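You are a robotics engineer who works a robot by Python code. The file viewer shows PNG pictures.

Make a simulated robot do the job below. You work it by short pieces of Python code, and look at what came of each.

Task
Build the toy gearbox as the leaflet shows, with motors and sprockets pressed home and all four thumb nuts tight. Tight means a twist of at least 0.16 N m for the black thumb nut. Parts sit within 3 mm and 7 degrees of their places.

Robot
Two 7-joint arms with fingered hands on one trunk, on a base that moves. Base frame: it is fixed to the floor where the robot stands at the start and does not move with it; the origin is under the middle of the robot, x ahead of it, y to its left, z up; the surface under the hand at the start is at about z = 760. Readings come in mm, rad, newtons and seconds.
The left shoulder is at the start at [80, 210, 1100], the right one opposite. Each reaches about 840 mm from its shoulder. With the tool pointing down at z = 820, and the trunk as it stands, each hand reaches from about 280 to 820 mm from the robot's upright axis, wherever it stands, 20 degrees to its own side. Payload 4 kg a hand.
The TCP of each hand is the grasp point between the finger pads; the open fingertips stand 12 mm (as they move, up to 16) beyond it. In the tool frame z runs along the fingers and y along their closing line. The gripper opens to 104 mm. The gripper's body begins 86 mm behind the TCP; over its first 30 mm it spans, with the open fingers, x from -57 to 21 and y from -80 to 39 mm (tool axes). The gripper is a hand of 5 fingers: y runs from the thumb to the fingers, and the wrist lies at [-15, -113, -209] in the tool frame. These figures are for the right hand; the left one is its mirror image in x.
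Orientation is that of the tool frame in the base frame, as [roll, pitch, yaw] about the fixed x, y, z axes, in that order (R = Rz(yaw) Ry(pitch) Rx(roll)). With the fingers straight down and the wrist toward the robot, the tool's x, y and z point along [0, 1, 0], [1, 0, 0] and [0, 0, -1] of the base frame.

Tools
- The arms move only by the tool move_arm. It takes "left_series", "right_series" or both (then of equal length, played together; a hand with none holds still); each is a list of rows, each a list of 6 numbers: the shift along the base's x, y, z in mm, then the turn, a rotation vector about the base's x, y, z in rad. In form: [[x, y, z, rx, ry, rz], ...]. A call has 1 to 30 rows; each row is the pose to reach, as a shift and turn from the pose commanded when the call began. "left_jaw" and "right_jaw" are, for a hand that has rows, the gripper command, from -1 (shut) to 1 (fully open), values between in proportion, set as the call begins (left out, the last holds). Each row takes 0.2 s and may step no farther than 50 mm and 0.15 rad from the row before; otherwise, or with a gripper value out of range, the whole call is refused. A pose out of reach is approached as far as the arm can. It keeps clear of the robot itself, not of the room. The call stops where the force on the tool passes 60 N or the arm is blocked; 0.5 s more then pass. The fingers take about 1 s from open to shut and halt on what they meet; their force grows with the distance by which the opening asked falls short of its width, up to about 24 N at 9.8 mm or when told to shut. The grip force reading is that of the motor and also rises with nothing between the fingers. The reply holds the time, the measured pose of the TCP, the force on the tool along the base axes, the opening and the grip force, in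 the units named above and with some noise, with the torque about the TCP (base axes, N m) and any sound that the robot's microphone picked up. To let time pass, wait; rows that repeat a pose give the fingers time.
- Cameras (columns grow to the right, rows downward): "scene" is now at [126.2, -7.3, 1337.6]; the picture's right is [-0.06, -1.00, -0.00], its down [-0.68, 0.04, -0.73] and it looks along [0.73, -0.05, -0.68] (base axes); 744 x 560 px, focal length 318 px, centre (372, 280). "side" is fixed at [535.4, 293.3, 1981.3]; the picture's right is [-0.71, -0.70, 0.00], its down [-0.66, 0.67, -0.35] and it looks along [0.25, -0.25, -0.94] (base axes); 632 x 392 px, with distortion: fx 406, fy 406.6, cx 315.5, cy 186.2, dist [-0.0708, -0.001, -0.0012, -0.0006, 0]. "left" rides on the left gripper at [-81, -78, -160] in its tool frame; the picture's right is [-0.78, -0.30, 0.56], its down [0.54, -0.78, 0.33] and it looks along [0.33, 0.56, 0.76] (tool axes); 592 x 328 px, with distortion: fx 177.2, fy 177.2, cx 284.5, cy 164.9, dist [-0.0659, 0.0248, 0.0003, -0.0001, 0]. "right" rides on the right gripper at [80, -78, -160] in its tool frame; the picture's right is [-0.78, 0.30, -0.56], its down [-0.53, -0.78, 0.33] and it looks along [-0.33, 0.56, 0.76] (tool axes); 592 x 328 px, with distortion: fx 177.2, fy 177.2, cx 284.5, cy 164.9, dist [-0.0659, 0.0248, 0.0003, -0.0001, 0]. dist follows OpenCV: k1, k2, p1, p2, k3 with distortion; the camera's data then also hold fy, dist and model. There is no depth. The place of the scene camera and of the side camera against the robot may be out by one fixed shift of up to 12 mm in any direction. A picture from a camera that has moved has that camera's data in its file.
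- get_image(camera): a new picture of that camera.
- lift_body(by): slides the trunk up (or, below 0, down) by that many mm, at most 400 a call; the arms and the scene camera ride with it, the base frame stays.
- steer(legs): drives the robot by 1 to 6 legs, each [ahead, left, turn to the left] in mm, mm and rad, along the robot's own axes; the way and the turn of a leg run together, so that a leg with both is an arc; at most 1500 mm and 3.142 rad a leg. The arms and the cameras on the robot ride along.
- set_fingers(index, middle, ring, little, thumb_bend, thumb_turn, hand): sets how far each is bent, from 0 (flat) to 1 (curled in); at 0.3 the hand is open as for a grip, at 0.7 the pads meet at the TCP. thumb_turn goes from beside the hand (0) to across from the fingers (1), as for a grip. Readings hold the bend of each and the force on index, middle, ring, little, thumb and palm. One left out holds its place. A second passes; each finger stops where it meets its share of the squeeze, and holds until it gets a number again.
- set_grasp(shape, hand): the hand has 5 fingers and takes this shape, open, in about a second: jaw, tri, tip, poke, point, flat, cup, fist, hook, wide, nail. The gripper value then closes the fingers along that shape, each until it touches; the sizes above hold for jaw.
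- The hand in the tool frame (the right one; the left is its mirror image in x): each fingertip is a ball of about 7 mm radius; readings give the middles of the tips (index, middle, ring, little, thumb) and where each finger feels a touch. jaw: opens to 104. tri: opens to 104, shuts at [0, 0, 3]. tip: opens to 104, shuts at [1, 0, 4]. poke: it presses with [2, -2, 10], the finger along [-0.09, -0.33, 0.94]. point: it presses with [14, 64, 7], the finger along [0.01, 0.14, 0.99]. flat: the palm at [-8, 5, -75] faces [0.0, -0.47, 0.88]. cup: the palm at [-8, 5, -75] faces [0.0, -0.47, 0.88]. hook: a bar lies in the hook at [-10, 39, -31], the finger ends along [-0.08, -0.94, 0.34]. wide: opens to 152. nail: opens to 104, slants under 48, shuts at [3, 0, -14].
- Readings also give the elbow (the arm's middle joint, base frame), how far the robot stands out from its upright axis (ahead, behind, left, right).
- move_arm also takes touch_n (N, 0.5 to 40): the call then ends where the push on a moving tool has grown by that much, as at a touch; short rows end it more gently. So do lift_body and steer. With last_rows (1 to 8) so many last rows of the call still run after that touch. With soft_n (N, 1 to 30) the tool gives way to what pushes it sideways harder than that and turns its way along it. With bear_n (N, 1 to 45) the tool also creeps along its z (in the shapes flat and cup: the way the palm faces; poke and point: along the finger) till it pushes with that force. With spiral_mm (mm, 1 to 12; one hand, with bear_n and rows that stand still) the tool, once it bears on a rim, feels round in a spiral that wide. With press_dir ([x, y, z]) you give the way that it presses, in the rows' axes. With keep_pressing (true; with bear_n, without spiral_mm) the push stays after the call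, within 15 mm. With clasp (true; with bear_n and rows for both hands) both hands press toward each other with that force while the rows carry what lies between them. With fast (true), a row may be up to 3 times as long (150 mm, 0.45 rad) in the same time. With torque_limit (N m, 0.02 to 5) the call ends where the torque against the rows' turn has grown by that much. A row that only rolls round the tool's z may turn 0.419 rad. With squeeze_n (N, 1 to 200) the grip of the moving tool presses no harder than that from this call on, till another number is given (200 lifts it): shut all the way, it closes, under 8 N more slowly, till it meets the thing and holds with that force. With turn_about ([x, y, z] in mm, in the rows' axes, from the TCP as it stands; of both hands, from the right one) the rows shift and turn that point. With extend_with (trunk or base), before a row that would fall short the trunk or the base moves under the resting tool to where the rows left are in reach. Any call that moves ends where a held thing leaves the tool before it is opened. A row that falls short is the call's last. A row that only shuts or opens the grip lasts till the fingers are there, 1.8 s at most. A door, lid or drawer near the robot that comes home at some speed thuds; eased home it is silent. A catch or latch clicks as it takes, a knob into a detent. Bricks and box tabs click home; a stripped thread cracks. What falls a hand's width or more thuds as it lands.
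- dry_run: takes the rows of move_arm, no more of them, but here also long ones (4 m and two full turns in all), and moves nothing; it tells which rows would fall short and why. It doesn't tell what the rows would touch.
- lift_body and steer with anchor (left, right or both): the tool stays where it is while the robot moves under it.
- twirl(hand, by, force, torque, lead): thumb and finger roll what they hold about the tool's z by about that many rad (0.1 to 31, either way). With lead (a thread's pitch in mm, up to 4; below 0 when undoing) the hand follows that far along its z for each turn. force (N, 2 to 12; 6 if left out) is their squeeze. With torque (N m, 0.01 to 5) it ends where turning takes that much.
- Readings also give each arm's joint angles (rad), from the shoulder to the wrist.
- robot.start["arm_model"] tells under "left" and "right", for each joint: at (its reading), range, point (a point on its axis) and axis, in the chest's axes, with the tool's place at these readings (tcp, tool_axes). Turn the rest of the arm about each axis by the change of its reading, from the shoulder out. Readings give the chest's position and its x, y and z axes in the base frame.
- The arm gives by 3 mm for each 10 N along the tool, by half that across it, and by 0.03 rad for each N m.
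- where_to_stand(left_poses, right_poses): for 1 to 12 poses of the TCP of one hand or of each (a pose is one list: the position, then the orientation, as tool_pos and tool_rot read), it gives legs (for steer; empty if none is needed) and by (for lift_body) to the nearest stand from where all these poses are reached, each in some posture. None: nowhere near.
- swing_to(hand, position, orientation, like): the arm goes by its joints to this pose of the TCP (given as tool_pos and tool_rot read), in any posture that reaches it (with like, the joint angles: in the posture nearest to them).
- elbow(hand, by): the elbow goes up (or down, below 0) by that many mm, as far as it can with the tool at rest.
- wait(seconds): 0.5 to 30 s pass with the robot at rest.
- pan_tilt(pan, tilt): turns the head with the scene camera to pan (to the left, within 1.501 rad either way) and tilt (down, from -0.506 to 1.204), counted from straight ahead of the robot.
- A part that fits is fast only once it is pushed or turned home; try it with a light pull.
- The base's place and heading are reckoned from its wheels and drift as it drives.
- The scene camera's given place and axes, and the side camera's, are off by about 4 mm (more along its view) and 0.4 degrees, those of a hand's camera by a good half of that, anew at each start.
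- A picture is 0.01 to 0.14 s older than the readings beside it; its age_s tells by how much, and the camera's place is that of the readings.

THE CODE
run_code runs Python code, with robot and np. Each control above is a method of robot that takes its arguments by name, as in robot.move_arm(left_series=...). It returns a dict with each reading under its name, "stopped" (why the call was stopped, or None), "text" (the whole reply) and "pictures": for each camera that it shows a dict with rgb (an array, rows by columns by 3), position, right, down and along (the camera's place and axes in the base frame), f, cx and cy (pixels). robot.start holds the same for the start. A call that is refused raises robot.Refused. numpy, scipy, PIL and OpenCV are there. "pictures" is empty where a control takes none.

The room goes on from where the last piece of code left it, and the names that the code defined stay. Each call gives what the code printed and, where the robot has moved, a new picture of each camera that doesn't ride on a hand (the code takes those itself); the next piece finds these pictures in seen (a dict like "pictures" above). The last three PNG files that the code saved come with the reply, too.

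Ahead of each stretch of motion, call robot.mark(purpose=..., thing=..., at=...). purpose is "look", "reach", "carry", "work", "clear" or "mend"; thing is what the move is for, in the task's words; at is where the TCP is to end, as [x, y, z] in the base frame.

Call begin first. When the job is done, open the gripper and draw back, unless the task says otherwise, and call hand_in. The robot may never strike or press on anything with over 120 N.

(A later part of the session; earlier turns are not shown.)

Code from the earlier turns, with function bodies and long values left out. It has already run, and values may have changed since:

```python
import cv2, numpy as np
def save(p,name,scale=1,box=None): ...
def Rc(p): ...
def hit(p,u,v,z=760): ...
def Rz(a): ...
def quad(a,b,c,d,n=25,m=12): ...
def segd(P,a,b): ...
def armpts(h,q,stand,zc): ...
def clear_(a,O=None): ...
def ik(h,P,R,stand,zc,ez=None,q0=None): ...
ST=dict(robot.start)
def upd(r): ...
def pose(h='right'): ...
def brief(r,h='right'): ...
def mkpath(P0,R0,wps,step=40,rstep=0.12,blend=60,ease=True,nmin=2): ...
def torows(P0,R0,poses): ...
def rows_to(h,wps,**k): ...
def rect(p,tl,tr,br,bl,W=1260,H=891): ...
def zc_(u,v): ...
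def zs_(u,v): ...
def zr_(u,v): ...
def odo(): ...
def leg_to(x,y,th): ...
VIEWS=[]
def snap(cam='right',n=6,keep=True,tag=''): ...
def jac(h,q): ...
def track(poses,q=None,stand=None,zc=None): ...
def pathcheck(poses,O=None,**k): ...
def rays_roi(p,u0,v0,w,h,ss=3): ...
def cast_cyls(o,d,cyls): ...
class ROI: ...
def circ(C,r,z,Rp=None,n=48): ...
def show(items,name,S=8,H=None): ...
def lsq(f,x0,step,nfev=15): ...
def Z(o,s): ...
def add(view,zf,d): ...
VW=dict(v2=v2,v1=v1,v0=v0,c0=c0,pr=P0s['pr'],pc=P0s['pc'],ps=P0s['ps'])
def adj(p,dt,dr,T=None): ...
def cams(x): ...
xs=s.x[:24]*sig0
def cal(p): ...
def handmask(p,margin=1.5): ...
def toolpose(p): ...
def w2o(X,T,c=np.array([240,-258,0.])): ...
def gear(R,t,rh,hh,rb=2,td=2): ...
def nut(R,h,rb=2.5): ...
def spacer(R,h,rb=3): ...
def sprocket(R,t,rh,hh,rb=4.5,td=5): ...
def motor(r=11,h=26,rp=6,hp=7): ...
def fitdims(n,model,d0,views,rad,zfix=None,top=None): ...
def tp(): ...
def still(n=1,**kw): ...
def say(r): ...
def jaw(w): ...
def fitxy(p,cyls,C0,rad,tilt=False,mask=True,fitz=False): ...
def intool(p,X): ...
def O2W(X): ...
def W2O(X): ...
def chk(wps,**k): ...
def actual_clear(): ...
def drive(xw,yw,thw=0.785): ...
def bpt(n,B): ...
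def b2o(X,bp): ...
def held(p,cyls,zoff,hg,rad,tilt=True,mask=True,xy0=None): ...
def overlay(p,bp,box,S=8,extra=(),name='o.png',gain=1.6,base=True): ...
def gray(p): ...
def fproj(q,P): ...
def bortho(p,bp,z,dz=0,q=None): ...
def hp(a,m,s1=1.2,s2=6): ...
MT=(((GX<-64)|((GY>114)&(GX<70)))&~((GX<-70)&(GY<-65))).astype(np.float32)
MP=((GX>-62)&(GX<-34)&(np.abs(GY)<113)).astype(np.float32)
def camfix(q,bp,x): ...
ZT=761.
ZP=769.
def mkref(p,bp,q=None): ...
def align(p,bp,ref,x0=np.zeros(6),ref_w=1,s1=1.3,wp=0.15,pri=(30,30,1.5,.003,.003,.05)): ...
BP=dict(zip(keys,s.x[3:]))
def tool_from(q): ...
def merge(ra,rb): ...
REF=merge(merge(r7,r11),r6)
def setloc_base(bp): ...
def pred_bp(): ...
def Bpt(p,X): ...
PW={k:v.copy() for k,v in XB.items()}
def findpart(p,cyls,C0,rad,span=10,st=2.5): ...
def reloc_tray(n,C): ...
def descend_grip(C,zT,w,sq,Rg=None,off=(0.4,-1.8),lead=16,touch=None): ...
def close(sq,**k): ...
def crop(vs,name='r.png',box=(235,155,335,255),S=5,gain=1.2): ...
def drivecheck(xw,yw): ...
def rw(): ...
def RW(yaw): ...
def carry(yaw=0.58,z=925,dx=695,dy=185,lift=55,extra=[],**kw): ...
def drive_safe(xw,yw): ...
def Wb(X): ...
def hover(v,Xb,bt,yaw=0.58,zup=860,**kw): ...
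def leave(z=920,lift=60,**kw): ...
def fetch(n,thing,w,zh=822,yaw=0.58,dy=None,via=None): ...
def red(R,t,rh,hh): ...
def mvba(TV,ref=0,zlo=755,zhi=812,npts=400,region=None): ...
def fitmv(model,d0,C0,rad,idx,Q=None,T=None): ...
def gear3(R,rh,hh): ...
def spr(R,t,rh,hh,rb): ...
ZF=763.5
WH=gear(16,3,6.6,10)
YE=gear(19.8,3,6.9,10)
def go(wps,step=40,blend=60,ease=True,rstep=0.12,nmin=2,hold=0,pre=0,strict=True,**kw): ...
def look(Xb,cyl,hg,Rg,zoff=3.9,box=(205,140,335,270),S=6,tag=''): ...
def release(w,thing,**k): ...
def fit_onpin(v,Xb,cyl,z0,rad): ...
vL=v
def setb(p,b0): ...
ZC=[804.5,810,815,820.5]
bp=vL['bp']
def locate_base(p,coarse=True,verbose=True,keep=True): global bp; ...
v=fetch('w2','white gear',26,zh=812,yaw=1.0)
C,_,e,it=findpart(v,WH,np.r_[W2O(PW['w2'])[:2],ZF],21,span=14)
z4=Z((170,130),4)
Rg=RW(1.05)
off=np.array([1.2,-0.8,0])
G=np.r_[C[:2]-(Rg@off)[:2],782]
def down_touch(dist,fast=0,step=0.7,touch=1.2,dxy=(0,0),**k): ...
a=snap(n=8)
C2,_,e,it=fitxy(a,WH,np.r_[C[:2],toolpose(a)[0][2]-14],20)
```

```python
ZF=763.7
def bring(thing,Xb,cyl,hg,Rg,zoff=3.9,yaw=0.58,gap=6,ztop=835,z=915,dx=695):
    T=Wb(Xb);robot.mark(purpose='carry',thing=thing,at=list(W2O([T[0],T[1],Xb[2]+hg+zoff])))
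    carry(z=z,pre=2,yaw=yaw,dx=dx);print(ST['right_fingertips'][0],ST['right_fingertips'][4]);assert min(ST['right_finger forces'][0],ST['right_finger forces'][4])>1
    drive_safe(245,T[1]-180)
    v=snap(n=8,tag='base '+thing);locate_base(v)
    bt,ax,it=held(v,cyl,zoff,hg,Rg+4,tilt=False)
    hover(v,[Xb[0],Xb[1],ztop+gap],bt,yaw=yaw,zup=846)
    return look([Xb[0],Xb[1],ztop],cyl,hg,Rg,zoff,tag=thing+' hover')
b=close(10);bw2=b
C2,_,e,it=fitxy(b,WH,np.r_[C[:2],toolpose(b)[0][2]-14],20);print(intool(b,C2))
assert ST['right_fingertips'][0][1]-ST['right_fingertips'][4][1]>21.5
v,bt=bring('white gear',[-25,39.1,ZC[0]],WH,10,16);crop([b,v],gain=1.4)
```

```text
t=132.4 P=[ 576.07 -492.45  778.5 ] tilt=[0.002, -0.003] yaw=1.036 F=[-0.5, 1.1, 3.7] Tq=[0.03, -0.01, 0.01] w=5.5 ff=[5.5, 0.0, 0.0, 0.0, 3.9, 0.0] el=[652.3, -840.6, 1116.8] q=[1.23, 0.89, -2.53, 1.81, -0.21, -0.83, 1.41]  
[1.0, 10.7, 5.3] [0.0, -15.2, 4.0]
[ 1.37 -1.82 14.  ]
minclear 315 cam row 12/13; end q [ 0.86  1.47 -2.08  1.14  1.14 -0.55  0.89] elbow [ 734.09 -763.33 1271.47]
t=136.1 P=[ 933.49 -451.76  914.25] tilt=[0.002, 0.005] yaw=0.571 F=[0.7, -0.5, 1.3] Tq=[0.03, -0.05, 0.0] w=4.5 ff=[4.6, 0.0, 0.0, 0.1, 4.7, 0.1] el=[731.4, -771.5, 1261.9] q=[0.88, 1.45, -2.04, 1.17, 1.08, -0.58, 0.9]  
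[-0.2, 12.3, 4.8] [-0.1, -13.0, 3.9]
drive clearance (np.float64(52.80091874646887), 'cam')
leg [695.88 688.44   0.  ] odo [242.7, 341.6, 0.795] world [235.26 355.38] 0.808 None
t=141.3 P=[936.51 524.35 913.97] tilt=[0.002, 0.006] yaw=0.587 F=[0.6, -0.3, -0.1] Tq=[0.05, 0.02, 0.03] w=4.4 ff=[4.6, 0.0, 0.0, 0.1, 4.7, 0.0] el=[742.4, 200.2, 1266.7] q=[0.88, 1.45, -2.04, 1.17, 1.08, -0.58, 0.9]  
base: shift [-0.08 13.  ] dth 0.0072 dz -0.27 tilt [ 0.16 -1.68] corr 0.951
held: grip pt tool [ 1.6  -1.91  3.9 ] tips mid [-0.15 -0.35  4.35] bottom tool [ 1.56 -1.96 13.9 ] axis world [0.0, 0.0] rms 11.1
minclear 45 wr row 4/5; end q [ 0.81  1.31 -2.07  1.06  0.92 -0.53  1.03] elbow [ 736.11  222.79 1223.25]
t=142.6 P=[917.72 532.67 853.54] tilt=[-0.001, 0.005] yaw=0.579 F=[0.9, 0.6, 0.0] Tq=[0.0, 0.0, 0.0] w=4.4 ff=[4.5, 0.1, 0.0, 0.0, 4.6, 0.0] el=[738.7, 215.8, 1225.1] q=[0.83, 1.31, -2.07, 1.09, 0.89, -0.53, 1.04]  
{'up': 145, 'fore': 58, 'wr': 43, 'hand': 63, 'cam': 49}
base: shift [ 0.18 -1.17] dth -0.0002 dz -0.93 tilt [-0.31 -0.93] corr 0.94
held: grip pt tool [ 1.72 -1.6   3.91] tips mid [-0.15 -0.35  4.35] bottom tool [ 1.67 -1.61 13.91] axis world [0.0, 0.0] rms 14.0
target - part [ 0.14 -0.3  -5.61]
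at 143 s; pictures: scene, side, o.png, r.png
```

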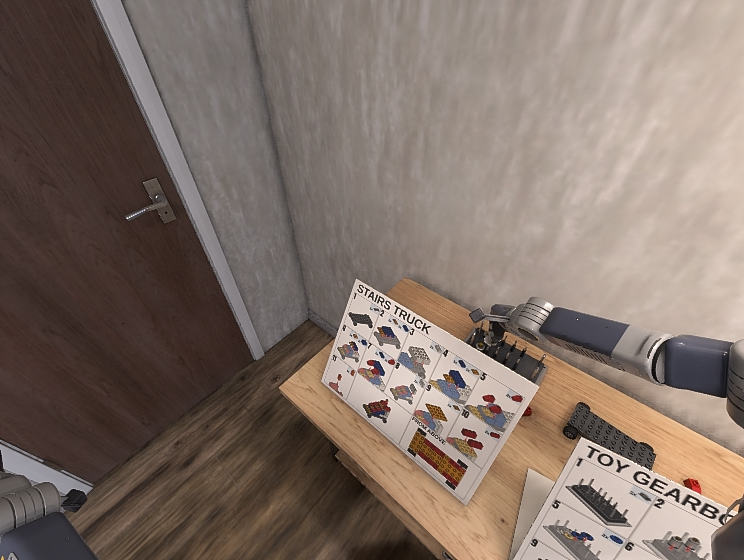

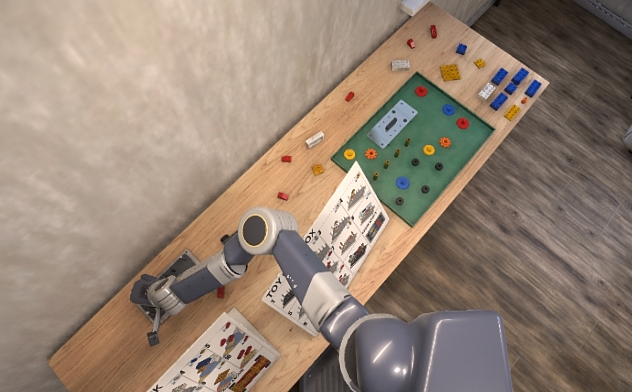

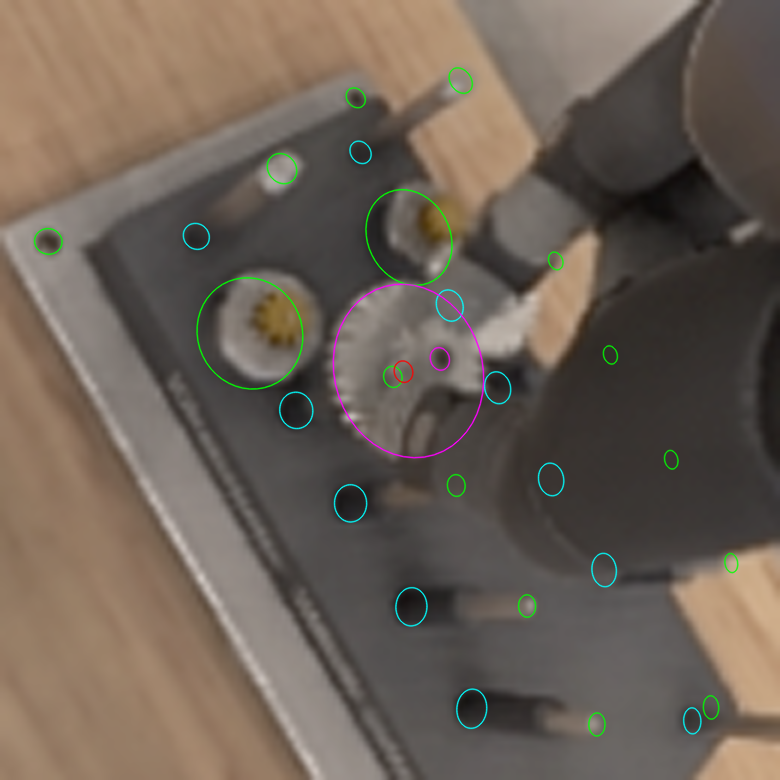

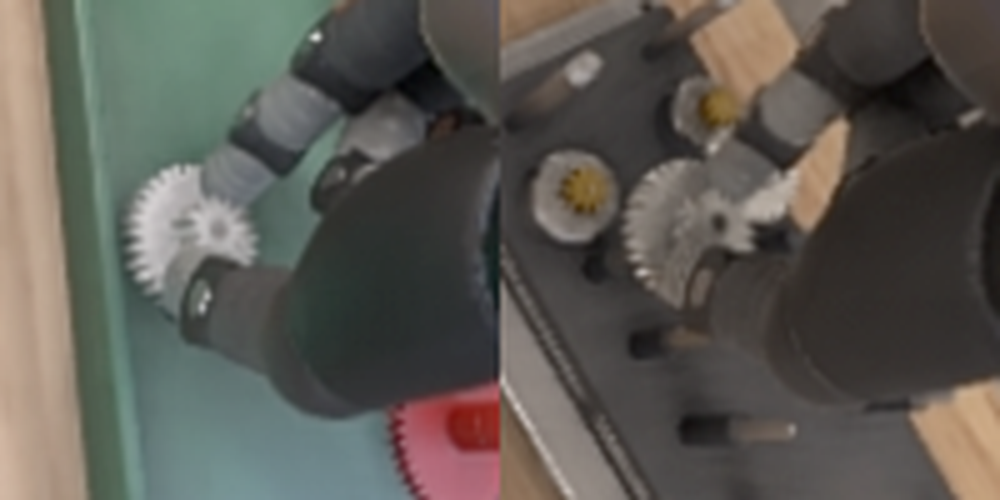

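```python
def insert(v,bt,Xb,ztop=835,touch=2,bias=(0,0),thing='',spiral=2.5,bear=3):
    P,R=toolpose(v);Cb=P+R@bt;T=Bpt(v,[Xb[0],Xb[1],ztop]);d=T-Cb;d[:2]+=bias;L=ztop-Xb[2]
    robot.mark(purpose='carry',thing=thing,at=list(P+d-[0,0,L]))
    zs=[d[2]*0.3,min(d[2]*0.3,d[2]+2.5)]+list(d[2]+np.array([1.2,0,-1.2,-2.4,-4]))
    z=zs[-1]
    while z>d[2]-L+5.5: z-=3.5;zs.append(z)
    while z>d[2]-L-4: z-=1.3;zs.append(z)
    rows=[[float(d[0]),float(d[1]),float(z),0,0,0] for z in zs][:30]
    r=say(robot.move_arm(right_series=rows,touch_n=touch));P1=tp()[0];depth=(P[2]+d[2])-P1[2];print('depth below tip',round(depth,1),'of',L)
    if r['stopped'] and 'left the tool' in r['stopped']: raise RuntimeError('lost')
    if depth<3.5 and spiral:
        v2=snap(n=6,tag='at tip');locate_base(v2,False);print('tip err',Bpt(v2,[Xb[0],Xb[1],ztop])-(toolpose(v2)[0]+toolpose(v2)[1]@bt))
        robot.mark(purpose='work',thing=thing,at=list(P+d-[0,0,L]))
        r=say(still(3,bear_n=bear,spiral_mm=spiral));P1=tp()[0];depth=(P[2]+d[2])-P1[2];print('depth below tip',round(depth,1),'of',L)
    return depth-L
e=insert(v,bt,[-25,39.1,ZC[0]],thing='white gear');print(actual_clear())
v,bt=look([-25,39.1,ZC[0]],WH,10,16)
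```

```text
t=147.1 P=[916.95 532.19 818.56] tilt=[0.0, 0.003] yaw=0.578 F=[0.7, 0.5, -0.5] Tq=[0.01, 0.0, -0.02] w=4.8 ff=[5.4, 0.0, 0.0, 0.0, 5.8, 0.1] el=[732.9, 229.3, 1199.3] q=[0.79, 1.23, -2.09, 0.98, 0.85, -0.47, 1.06] STOP:stopped in row 20 (right hand): the force on the tool changed by as much as was asked; the commanded pose now lies on the row's line, as far along as the tool got stopped in row 20 (right hand): the force on the tool changed by as much as was asked; the commanded pose now lies on the row's line, as far along as the tool got
depth below tip 29.4 of 30.5
{'up': 122, 'fore': 40, 'wr': 35, 'hand': 55, 'cam': 60}
base: shift [-1.1  -0.05] dth -0.0009 dz 0.23 tilt [-1.74 -1.37] corr 0.938
held: grip pt tool [ 0.21 -1.69  3.9 ] tips mid [-0.45 -0.2   4.25] bottom tool [ 0.19 -1.7  13.9 ] axis world [0.0, 0.0] rms 9.4
target - part [-0.91  1.46 -0.04]
at 147 s; pictures: scene, side, o.png
```

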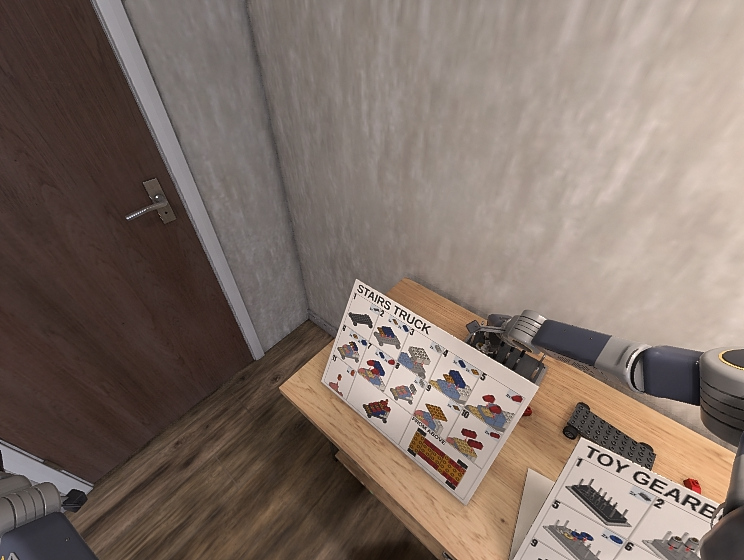

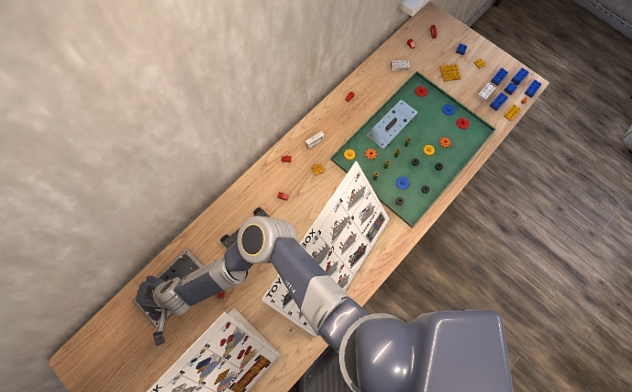

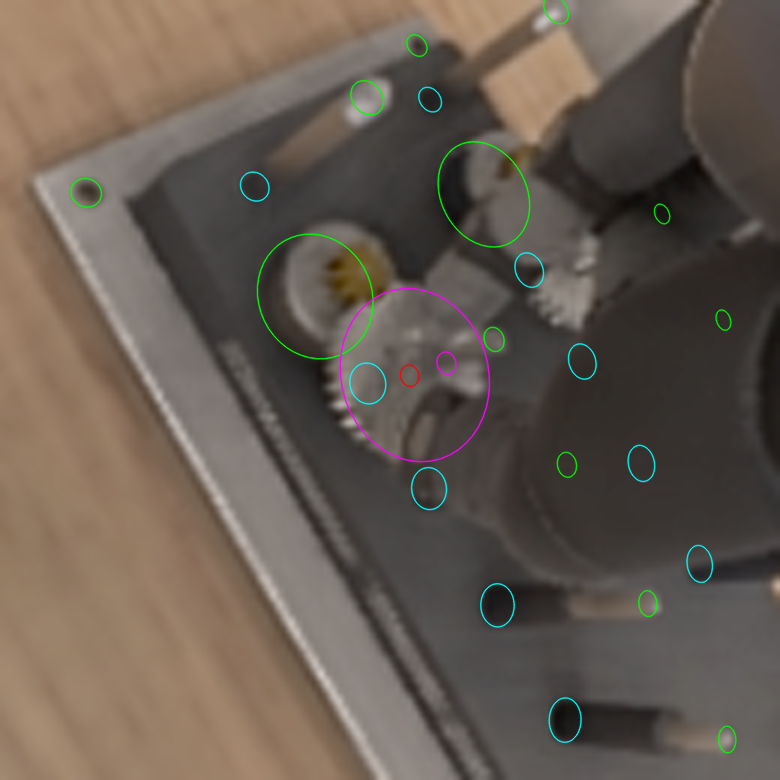

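```python
def scal(c): return adj(c,xs[6:9]+Rc(VW['pc'])@xs[21:24],xs[9:12])
SB=np.zeros(2)
def scene_find(n,cyl,rad,span=24):
    c=scal(snap('scene',n=4,keep=False));X=np.r_[W2O(PW[n])[:2],ZF];roi=ROI(c,X+[0,0,8],rad+span*.8,ss=2);gs=np.arange(-span,span+.1,4)
    best=min((np.sum(roi.resid(cyl,X+[dx,dy,0],bgord=1)**2),dx,dy) for dx in gs for dy in gs);X2=X+[best[1],best[2],0];roi=ROI(c,X2+[0,0,8],rad+2)
    x,e=lsq(lambda x:roi.resid(cyl,np.r_[x,ZF]),X2[:2],.5);print('scene: shift',x-X[:2],round(e,1));return np.r_[x+SB,ZF]
def fetch(n,thing,w,cyl,rad,zh=808,yaw=0.58,dy=None,via=None,usescene=True):
    X=PW[n];dy=np.interp(X[0],[560,700,850],[170,130,130]) if dy is None else dy
    robot.mark(purpose='reach',thing=thing,at=list(W2O(np.r_[X[:2],778])))
    drive_safe(242,X[1]-dy)
    if usescene: reloc_tray(n,scene_find(n,cyl,rad))
    X=W2O(X);P,R=tp()
    wps=(via or [])+([(np.r_[X[:2]+(P-X)[:2]*0.18,885],None)] if np.linalg.norm((P-X)[:2])>130 else [(np.r_[X[:2]+(P-X)[:2]*0.12,860],None)])+[(np.r_[X[:2],zh],RW(yaw))]
    s=chk(wps);print(s);assert float(s.split()[1])>22
    say(go(wps,right_jaw=jaw(w)));v=snap(n=10,tag=n+' hover')
    C,_,e,it=findpart(v,cyl,np.r_[X[:2],ZF],rad,span=7.5 if usescene else 17.5);print('hand:',C,'vs expected',C[:2]-X[:2],round(e,1));reloc_tray(n,C);return v,C,it
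vr,vL=release(19,'white gear',right_jaw=jaw(22))
fit_onpin(vL,[-25,39.1],WH,804,21)
v,C,it=fetch('y1','yellow gear',22,YE,25)
crop([v],box=(215,150,335,270));show([it],'f.png',H=200)
```

```text
t=148.2 P=[917.08 533.15 819.49] tilt=[-0.002, 0.005] yaw=0.578 F=[-0.4, 0.4, 0.8] Tq=[0.0, -0.01, 0.01] w=21.7 ff=[0.0, 0.0, 0.1, 0.0, 0.1, 0.1] el=[732.9, 229.3, 1199.3] q=[0.79, 1.23, -2.09, 0.98, 0.85, -0.47, 1.06]  
t=150.5 P=[939.34 522.36 918.42] tilt=[0.001, -0.007] yaw=0.569 F=[-0.1, 0.3, -0.1] Tq=[-0.03, 0.02, 0.0] w=23.3 ff=[0.1, 0.0, 0.1, 0.0, 0.1, 0.0] el=[740.1, 204.2, 1263.1] q=[0.88, 1.44, -2.02, 1.16, 1.08, -0.61, 0.9]  
{'up': 186, 'fore': 112, 'wr': 95, 'hand': 113, 'cam': 84}
base: shift [1.3  0.08] dth 0.0002 dz 0.84 tilt [ 0.21 -2.63] corr 0.954
on pin z [805.35] 15.0
drive clearance (np.float64(54.38893847659058), 'cam')
leg [-459.25 -463.47   -0.02] odo [226.4, -323.8, 0.787] world [ 221.89 -317.54] 0.793 None
t=154.3 P=[ 926.99 -140.79  917.61] tilt=[0.0, -0.007] yaw=0.567 F=[0.0, 0.2, 0.0] Tq=[-0.04, 0.04, 0.0] w=23.3 ff=[0.1, 0.0, 0.0, 0.0, 0.0, 0.0] el=[726.9, -461.4, 1265.1] q=[0.87, 1.44, -2.02, 1.16, 1.08, -0.61, 0.9]  
scene: shift [-1.6   0.33] 19.8
minclear 32 cam row 1/6; end q [ 1.04  1.16 -2.12  1.28  0.5  -0.57  1.24] elbow [ 698.46 -501.28 1183.14]
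t=156.5 P=[ 849.77 -183.28  809.41] tilt=[-0.002, 0.0] yaw=0.574 F=[-0.1, 0.0, -0.8] Tq=[-0.03, 0.0, 0.0] w=23.4 ff=[0.0, 0.1, 0.0, 0.0, 0.0, 0.0] el=[699.0, -505.4, 1179.4] q=[1.04, 1.16, -2.1, 1.29, 0.5, -0.58, 1.23]  
hand: [ 850.81 -184.72  763.7 ] vs expected [ 2.22 -0.4 ] 8.0
at 157 s; pictures: scene, side, r.png, f.png
```

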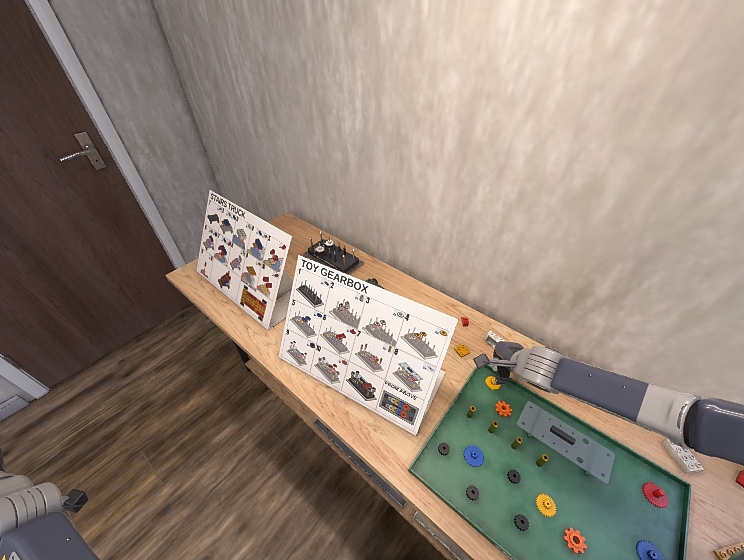

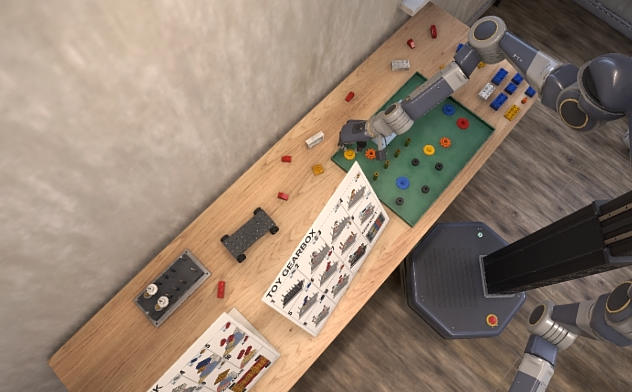

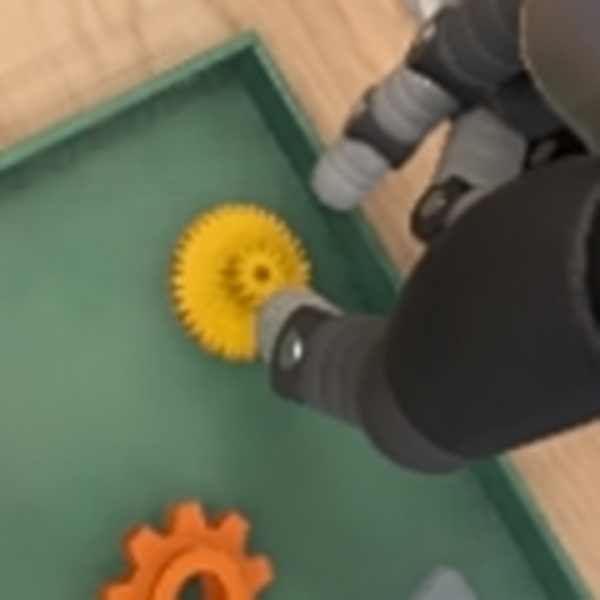

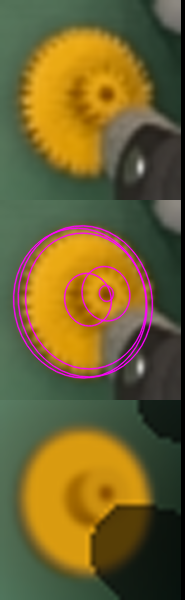

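```python
def set_down(v,C,zT,w,off=(1.2,-0.8),touch=1.2,lead=2.6,over=3.0):
    P,R=toolpose(v);G=np.r_[C[:2]-(R@np.r_[off,0])[:2],zT];d=G-P;L=-d[2]-lead;n=int(np.ceil(L/5))
    zs=list(-np.linspace(0,L,n+1)[1:])+list(-L-np.arange(0.7,lead+over,0.7))
    rows=[[float(d[0]*min(1,(i+1)/2)),float(d[1]*min(1,(i+1)/2)),float(z),0,0,0] for i,z in enumerate(zs)]
    k=dict(right_jaw=jaw(w)) if w else {}
    r=say(robot.move_arm(right_series=rows,touch_n=touch,**k));print(ST['right_fingertips'][0],ST['right_fingertips'][4]);return snap(n=6,tag='down')
def inhand(p,cyl,rad,zb=14):
    P,R=toolpose(p);C2,_,e,it=fitxy(p,cyl,np.r_[(P+R@[1,-1,0])[:2],P[2]-zb],rad);t=intool(p,C2);print('part in tool',t,round(e,1));return t
a=set_down(v,C,777.9,20);t=inhand(a,YE,24)
ok=abs(toolpose(a)[0][2]-777.9)<1.8 and abs(t[0]-1)<2
if ok: b=close(10);inhand(b,YE,24);crop([a,b])
else: crop([a])
```

```text
t=159.4 P=[ 850.39 -187.24  777.02] tilt=[-0.005, -0.001] yaw=0.572 F=[0.6, -0.1, 0.5] Tq=[0.0, 0.05, -0.03] w=20.8 ff=[0.3, 0.0, 0.0, 0.0, 0.1, 0.1] el=[690.9, -494.1, 1163.5] q=[1.02, 1.08, -2.11, 1.18, 0.46, -0.52, 1.24] STOP:stopped in row 12 (right hand): the force on the tool changed by as much as was asked; the commanded pose now lies on the row's line, as far along as the tool got stopped in row 12 (right hand): the force on the tool changed by as much as was asked; the commanded pose now lies on the row's line, as far along as the tool got
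[0.2, 17.4, 3.4] [0.3, -18.1, 2.7]
part in tool [ 1.88 -1.32 14.01] 9.2
t=160.1 P=[ 850.5  -187.27  777.23] tilt=[-0.005, -0.001] yaw=0.572 F=[0.5, -0.4, 1.6] Tq=[0.03, 0.02, -0.03] w=16.2 ff=[5.7, 0.0, 0.1, 0.1, 5.5, 0.0] el=[691.0, -496.1, 1162.3] q=[1.02, 1.08, -2.11, 1.18, 0.46, -0.52, 1.24]  
[-0.5, 15.2, 3.9] [0.3, -18.1, 2.7]
part in tool [ 1.94 -1.9  14.01] 8.7
at 160 s; pictures: scene, side, r.png
```

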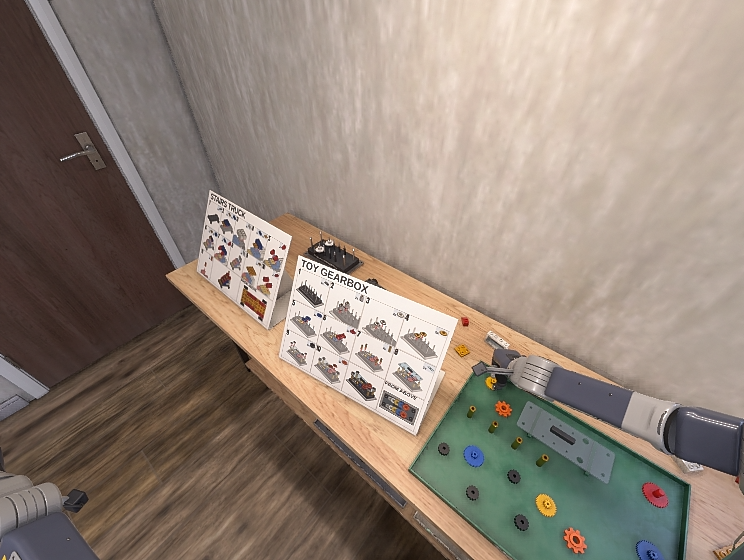

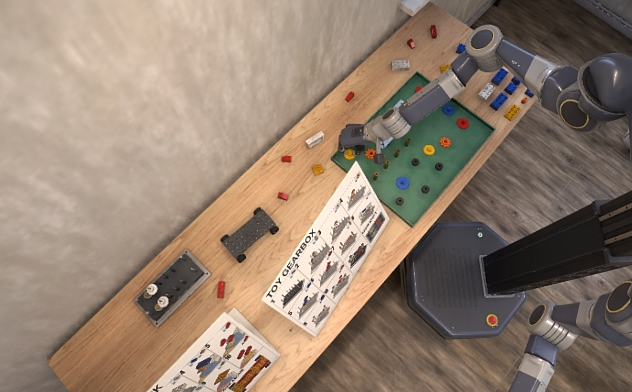

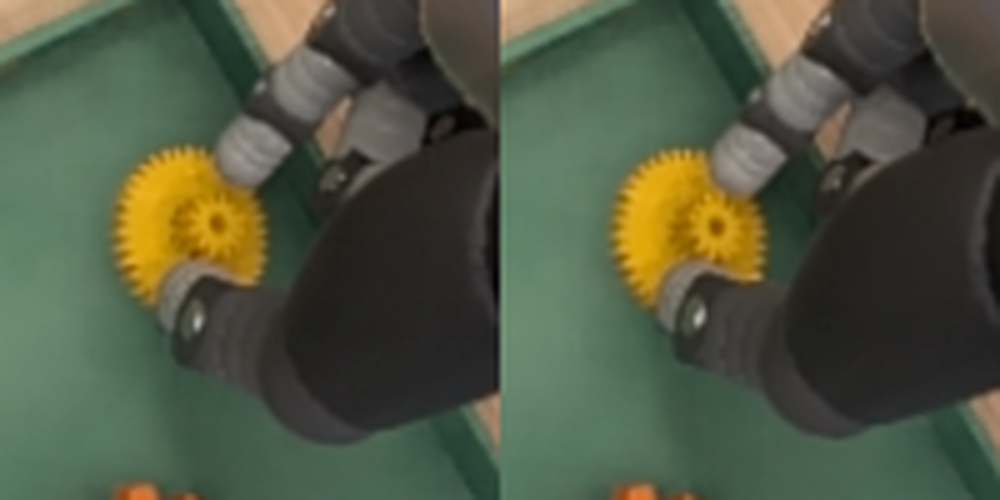

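```python
def sep(): return ST['right_fingertips'][0][1]-ST['right_fingertips'][4][1]
def close_up(sq=10,up=0.8,n=3):
    say(robot.move_arm(right_series=[[0,0,up,0,0,0]]*n,right_jaw=-1,squeeze_n=sq));print(ST['right_fingertips'][0],ST['right_fingertips'][4],'sep',round(sep(),1));return snap(n=8,tag='held')
b=close_up(10,0.9);inhand(b,YE,24,14.4);crop([a,b])
```

```text
t=161.2 P=[ 850.41 -187.46  777.43] tilt=[-0.005, -0.001] yaw=0.572 F=[0.0, -0.5, 0.0] Tq=[0.0, -0.01, -0.04] w=16.6 ff=[9.2, 0.1, 0.0, 0.0, 8.6, 0.0] el=[690.8, -497.3, 1163.7] q=[1.02, 1.08, -2.11, 1.19, 0.46, -0.52, 1.24]  
[-0.5, 15.2, 3.9] [-0.3, -17.2, 2.4] sep 32.4
part in tool [ 1.68 -0.75 14.41] 8.3
at 161 s; pictures: scene, side, r.png
```

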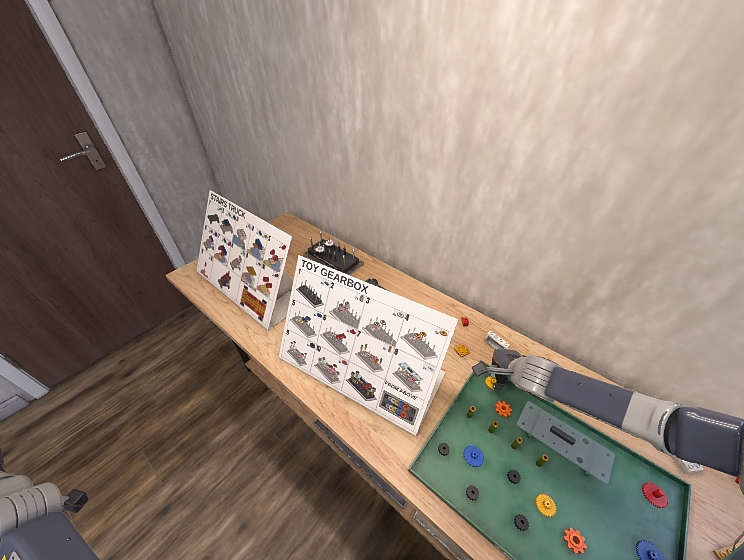

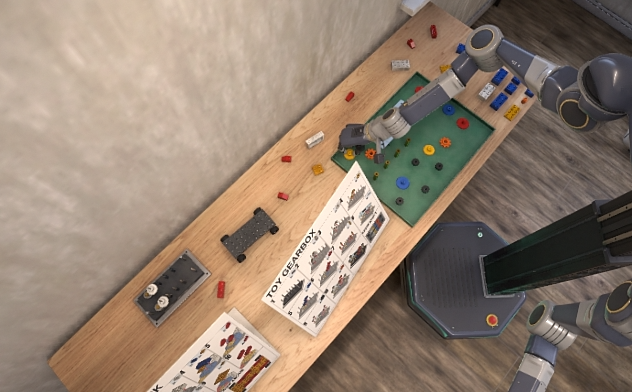

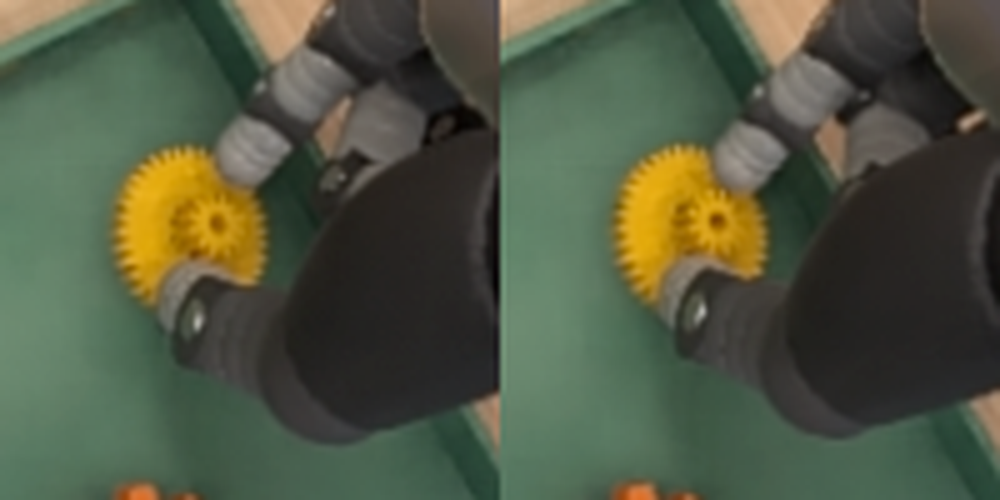

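```python
v,bt=bring('yellow gear',[25,BP['y1'],ZC[1]],YE,10,20,zoff=3.9);crop([b,VIEWS[-2],v],gain=1.4);print(ST['right_fingertips'])
```

```text
minclear 32 cam row 3/7; end q [ 0.87  1.43 -2.04  1.15  1.08 -0.58  0.9 ] elbow [ 728.07 -461.22 1263.65]
t=164.3 P=[ 923.61 -143.93  917.36] tilt=[0.001, 0.003] yaw=0.571 F=[-0.1, -0.4, 0.6] Tq=[0.0, 0.0, -0.03] w=16.6 ff=[8.9, 0.0, 0.0, 0.0, 8.6, 0.0] el=[726.6, -467.6, 1261.9] q=[0.89, 1.43, -2.02, 1.17, 1.04, -0.59, 0.91]  
[-0.5, 15.2, 3.9] [-0.3, -17.2, 2.4]
drive clearance (np.float64(42.626009820470756), 'cam')
leg [485.65 445.03   0.  ] odo [253.8, 323.8, 0.791] world [244.69 330.28] 0.797 None
t=167.8 P=[948.38 510.53 916.24] tilt=[0.008, -0.002] yaw=0.576 F=[0.1, 0.0, -0.2] Tq=[-0.01, -0.02, -0.01] w=16.6 ff=[9.0, 0.0, 0.1, 0.0, 8.4, 0.0] el=[753.6, 186.8, 1265.3] q=[0.89, 1.43, -2.02, 1.18, 1.03, -0.6, 0.93]  
base: shift [-9.39  6.23] dth 0.008 dz 0.35 tilt [-0.18 -2.21] corr 0.967
held: grip pt tool [ 1.96 -1.39  3.88] tips mid [-0.4  -1.    3.15] bottom tool [ 2.02 -1.44 13.88] axis world [0.0, 0.0] rms 10.0
minclear 93 wr row 4/5; end q [ 0.8   1.29 -2.05  0.94  1.07 -0.48  0.82] elbow [ 749.02  215.96 1221.49]
t=169.6 P=[958.26 516.01 854.83] tilt=[-0.003, 0.005] yaw=0.586 F=[0.5, 0.7, -0.7] Tq=[0.01, 0.01, -0.01] w=16.6 ff=[8.8, 0.0, 0.1, 0.0, 8.5, 0.0] el=[750.7, 211.8, 1224.0] q=[0.8, 1.29, -2.05, 0.96, 1.06, -0.48, 0.84]  
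{'up': 148, 'fore': 97, 'wr': 90, 'hand': 110, 'cam': 99}
base: shift [-1.34  2.16] dth 0.0013 dz 0.11 tilt [-1.76 -0.33] corr 0.961
held: grip pt tool [ 2.06 -1.18  3.91] tips mid [-0.4  -1.    3.15] bottom tool [ 2.   -1.19 13.91] axis world [0.0, 0.0] rms 9.2
target - part [-0.14  1.47 -5.83]
[[-0.5, 15.2, 3.9], [-8.2, -3.2, -59.5], [-24.8, -3.7, -65.2], [-37.5, -5.8, -71.0], [-0.3, -17.2, 2.4]]
at 170 s; pictures: scene, side, o.png, r.png
```

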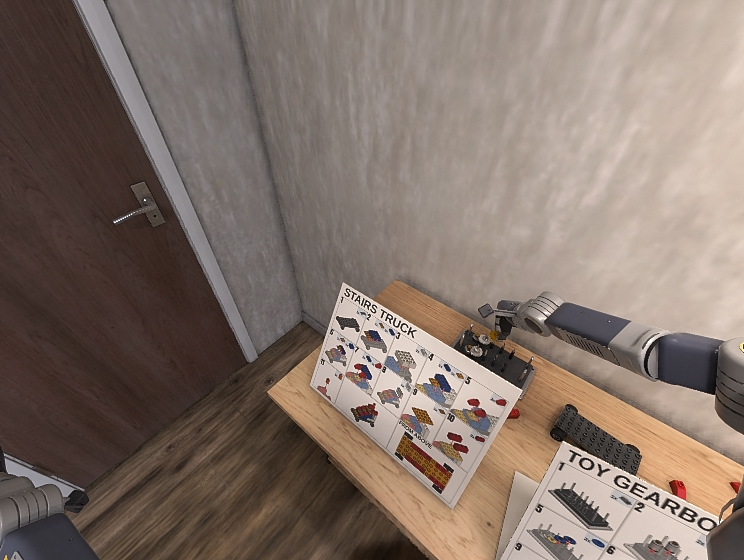

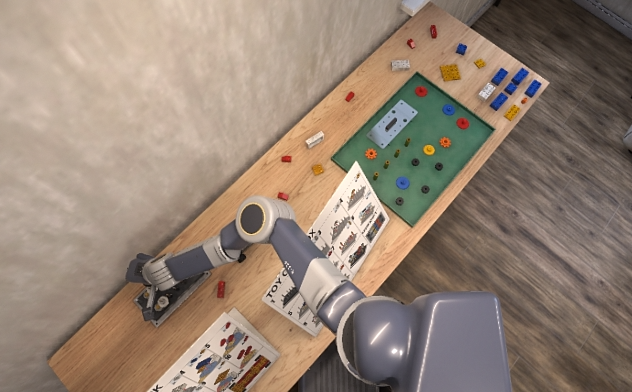

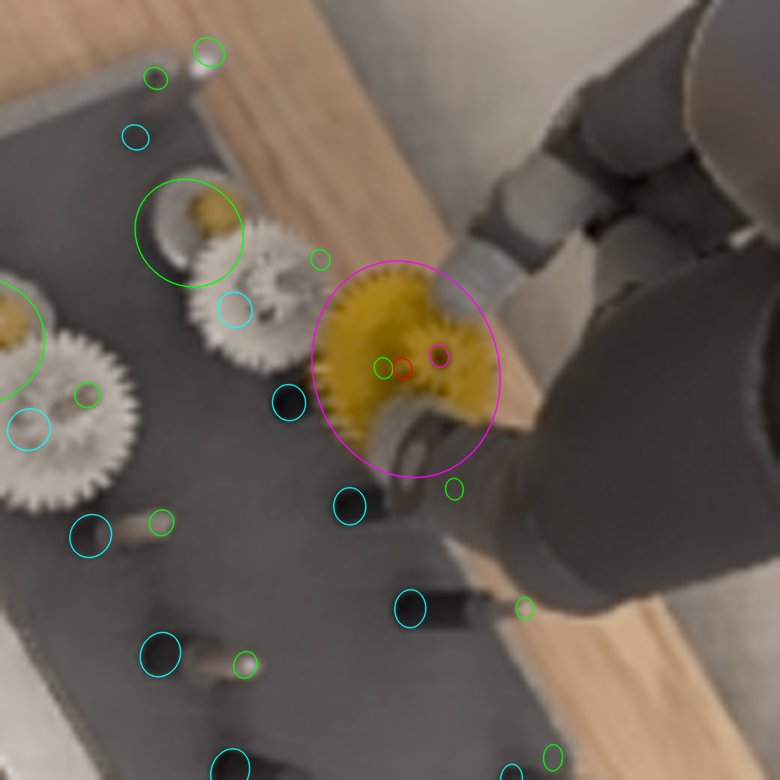

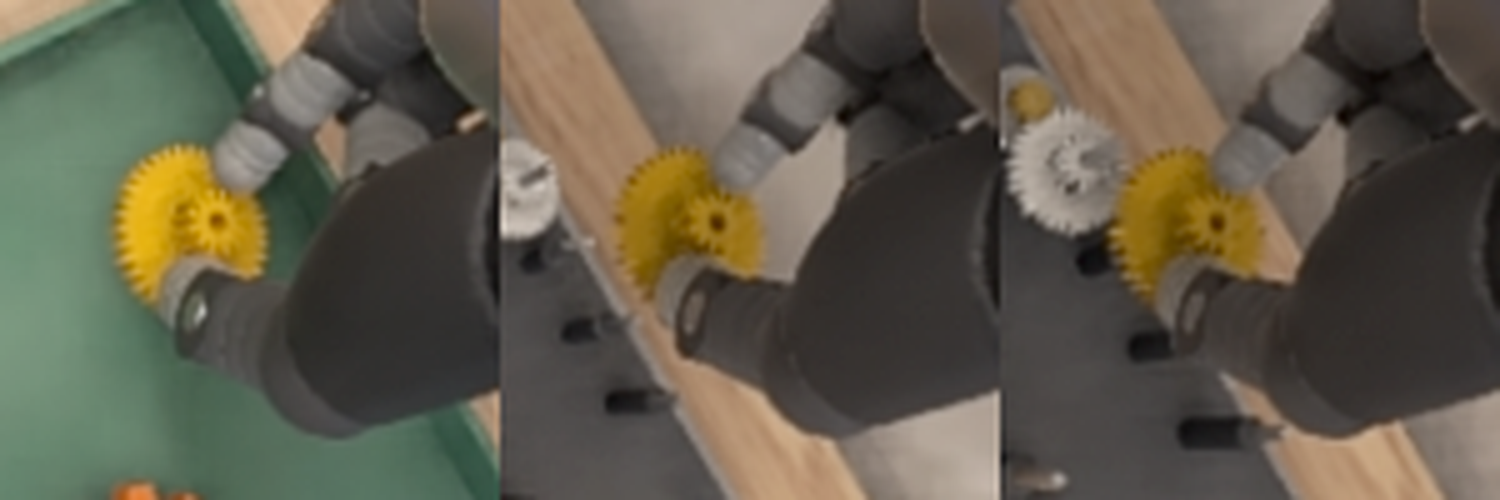

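```python
Xb=[25,BP['y1'],ZC[1]];e=insert(v,bt,Xb,thing='yellow gear');print(actual_clear())
v,bt=look(Xb,YE,10,20)
```

```text
t=173.0 P=[959.68 518.62 827.77] tilt=[-0.003, 0.004] yaw=0.586 F=[0.6, -2.0, -0.4] Tq=[-0.05, -0.01, 0.01] w=16.8 ff=[8.8, 0.0, 0.0, 0.0, 9.1, 0.1] el=[745.6, 223.4, 1202.9] q=[0.76, 1.22, -2.04, 0.86, 1.05, -0.44, 0.81] STOP:stopped in row 14 (right hand): the force on the tool changed by as much as was asked; the commanded pose now lies on the row's line, as far along as the tool got stopped in row 14 (right hand): the force on the tool changed by as much as was asked; the commanded pose now lies on the row's line, as far along as the tool got
depth below tip 21.2 of 25
{'up': 127, 'fore': 85, 'wr': 88, 'hand': 108, 'cam': 106}
base: shift [1.08 0.41] dth -0.0005 dz 1.15 tilt [-0.73  0.47] corr 0.955
held: grip pt tool [ 1.43 -1.49  3.91] tips mid [-0.4  -1.    3.15] bottom tool [ 1.37 -1.49 13.91] axis world [0.0, 0.0] rms 9.3
target - part [-0.53 -0.11 -2.72]
at 173 s; pictures: scene, side, o.png
```

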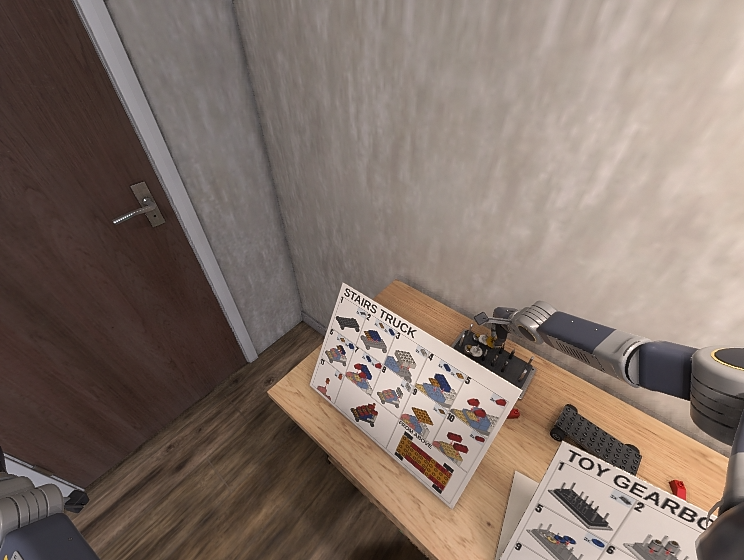

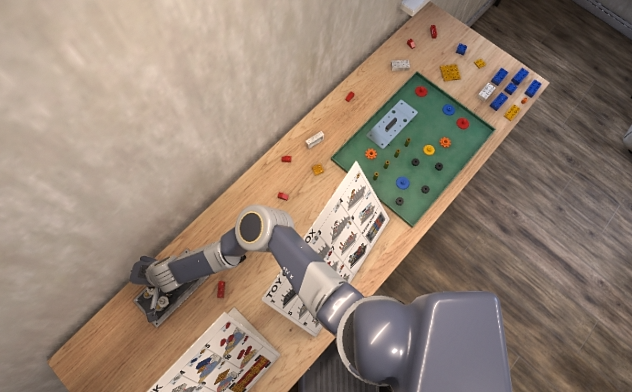

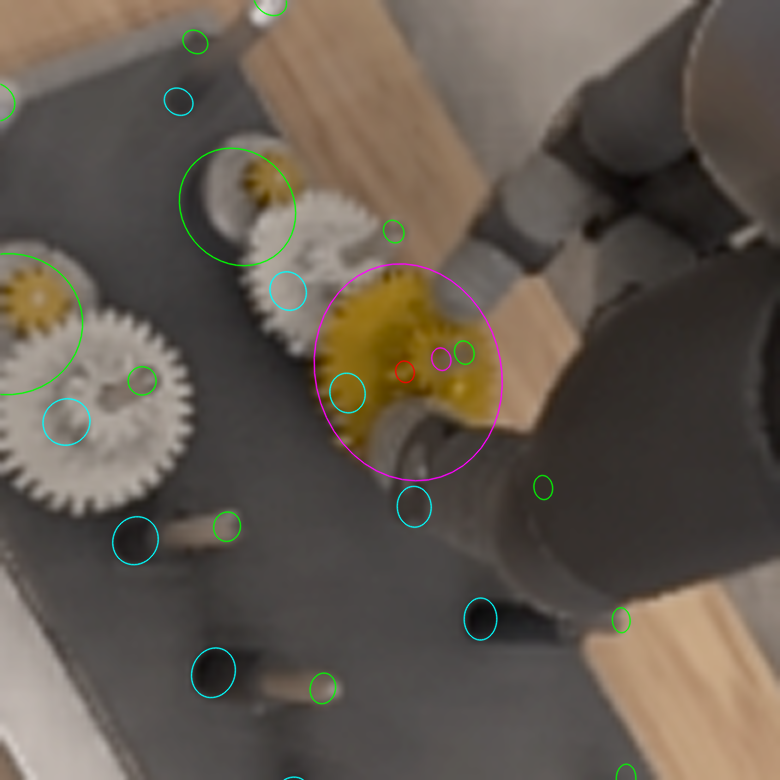

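```python
down_touch(7.2,step=1.2,touch=2.5,dxy=(0,-0.4))
v=snap(n=6);locate_base(v,False);print('seat err',Bpt(v,Xb)-(toolpose(v)[0]+toolpose(v)[1]@bt))
vr,vL=release(23,'yellow gear')
locate_base(vr,False,keep=False) if False else None
show([fit_onpin(vL,Xb,YE,Xb[2],24)],'f.png',H=200);overlay(vL,vL['bp'],(170,160,320,310),5,gain=1.3);
```

```text
t=174.9 P=[959.03 518.23 824.2 ] tilt=[-0.004, 0.005] yaw=0.588 F=[-0.6, -1.0, 0.3] Tq=[0.02, 0.01, -0.01] w=16.8 ff=[8.9, 0.1, 0.1, 0.0, 8.7, 0.0] el=[741.8, 223.1, 1197.1] q=[0.76, 1.21, -2.04, 0.84, 1.05, -0.43, 0.8] STOP:stopped in row 7 (right hand): the force on the tool changed by as much as was asked; the commanded pose now lies on the row's line, as far along as the tool got stopped in row 7 (right hand): the force on the tool changed by as much as was asked; the commanded pose now lies on the row's line, as far along as the tool got
base: shift [-0.21 -0.37] dth 0.0012 dz 1.83 tilt [-0.43  0.96] corr 0.953
seat err [-0.1  -0.07  1.5 ]
t=176.7 P=[958.73 514.97 822.58] tilt=[-0.002, 0.006] yaw=0.584 F=[0.2, 0.5, 0.1] Tq=[0.01, 0.03, 0.0] w=26.2 ff=[0.0, 0.0, 0.1, 0.0, 0.1, 0.0] el=[742.4, 225.0, 1199.3] q=[0.76, 1.21, -2.04, 0.85, 1.04, -0.43, 0.81]  
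t=178.1 P=[949.55 511.59 920.5 ] tilt=[0.0, -0.007] yaw=0.584 F=[0.2, 0.2, 0.4] Tq=[-0.01, 0.02, 0.02] w=26.2 ff=[0.0, 0.1, 0.1, 0.0, 0.0, 0.0] el=[754.1, 185.4, 1262.7] q=[0.88, 1.43, -2.0, 1.16, 1.07, -0.62, 0.87]  
{'up': 186, 'fore': 127, 'wr': 111, 'hand': 130, 'cam': 102}
base: shift [-0.   -2.28] dth -0.0033 dz 0.44 tilt [ 1.21 -0.24] corr 0.968
on pin z [810.17] 17.2
at 178 s; pictures: scene, side, f.png, o.png
```

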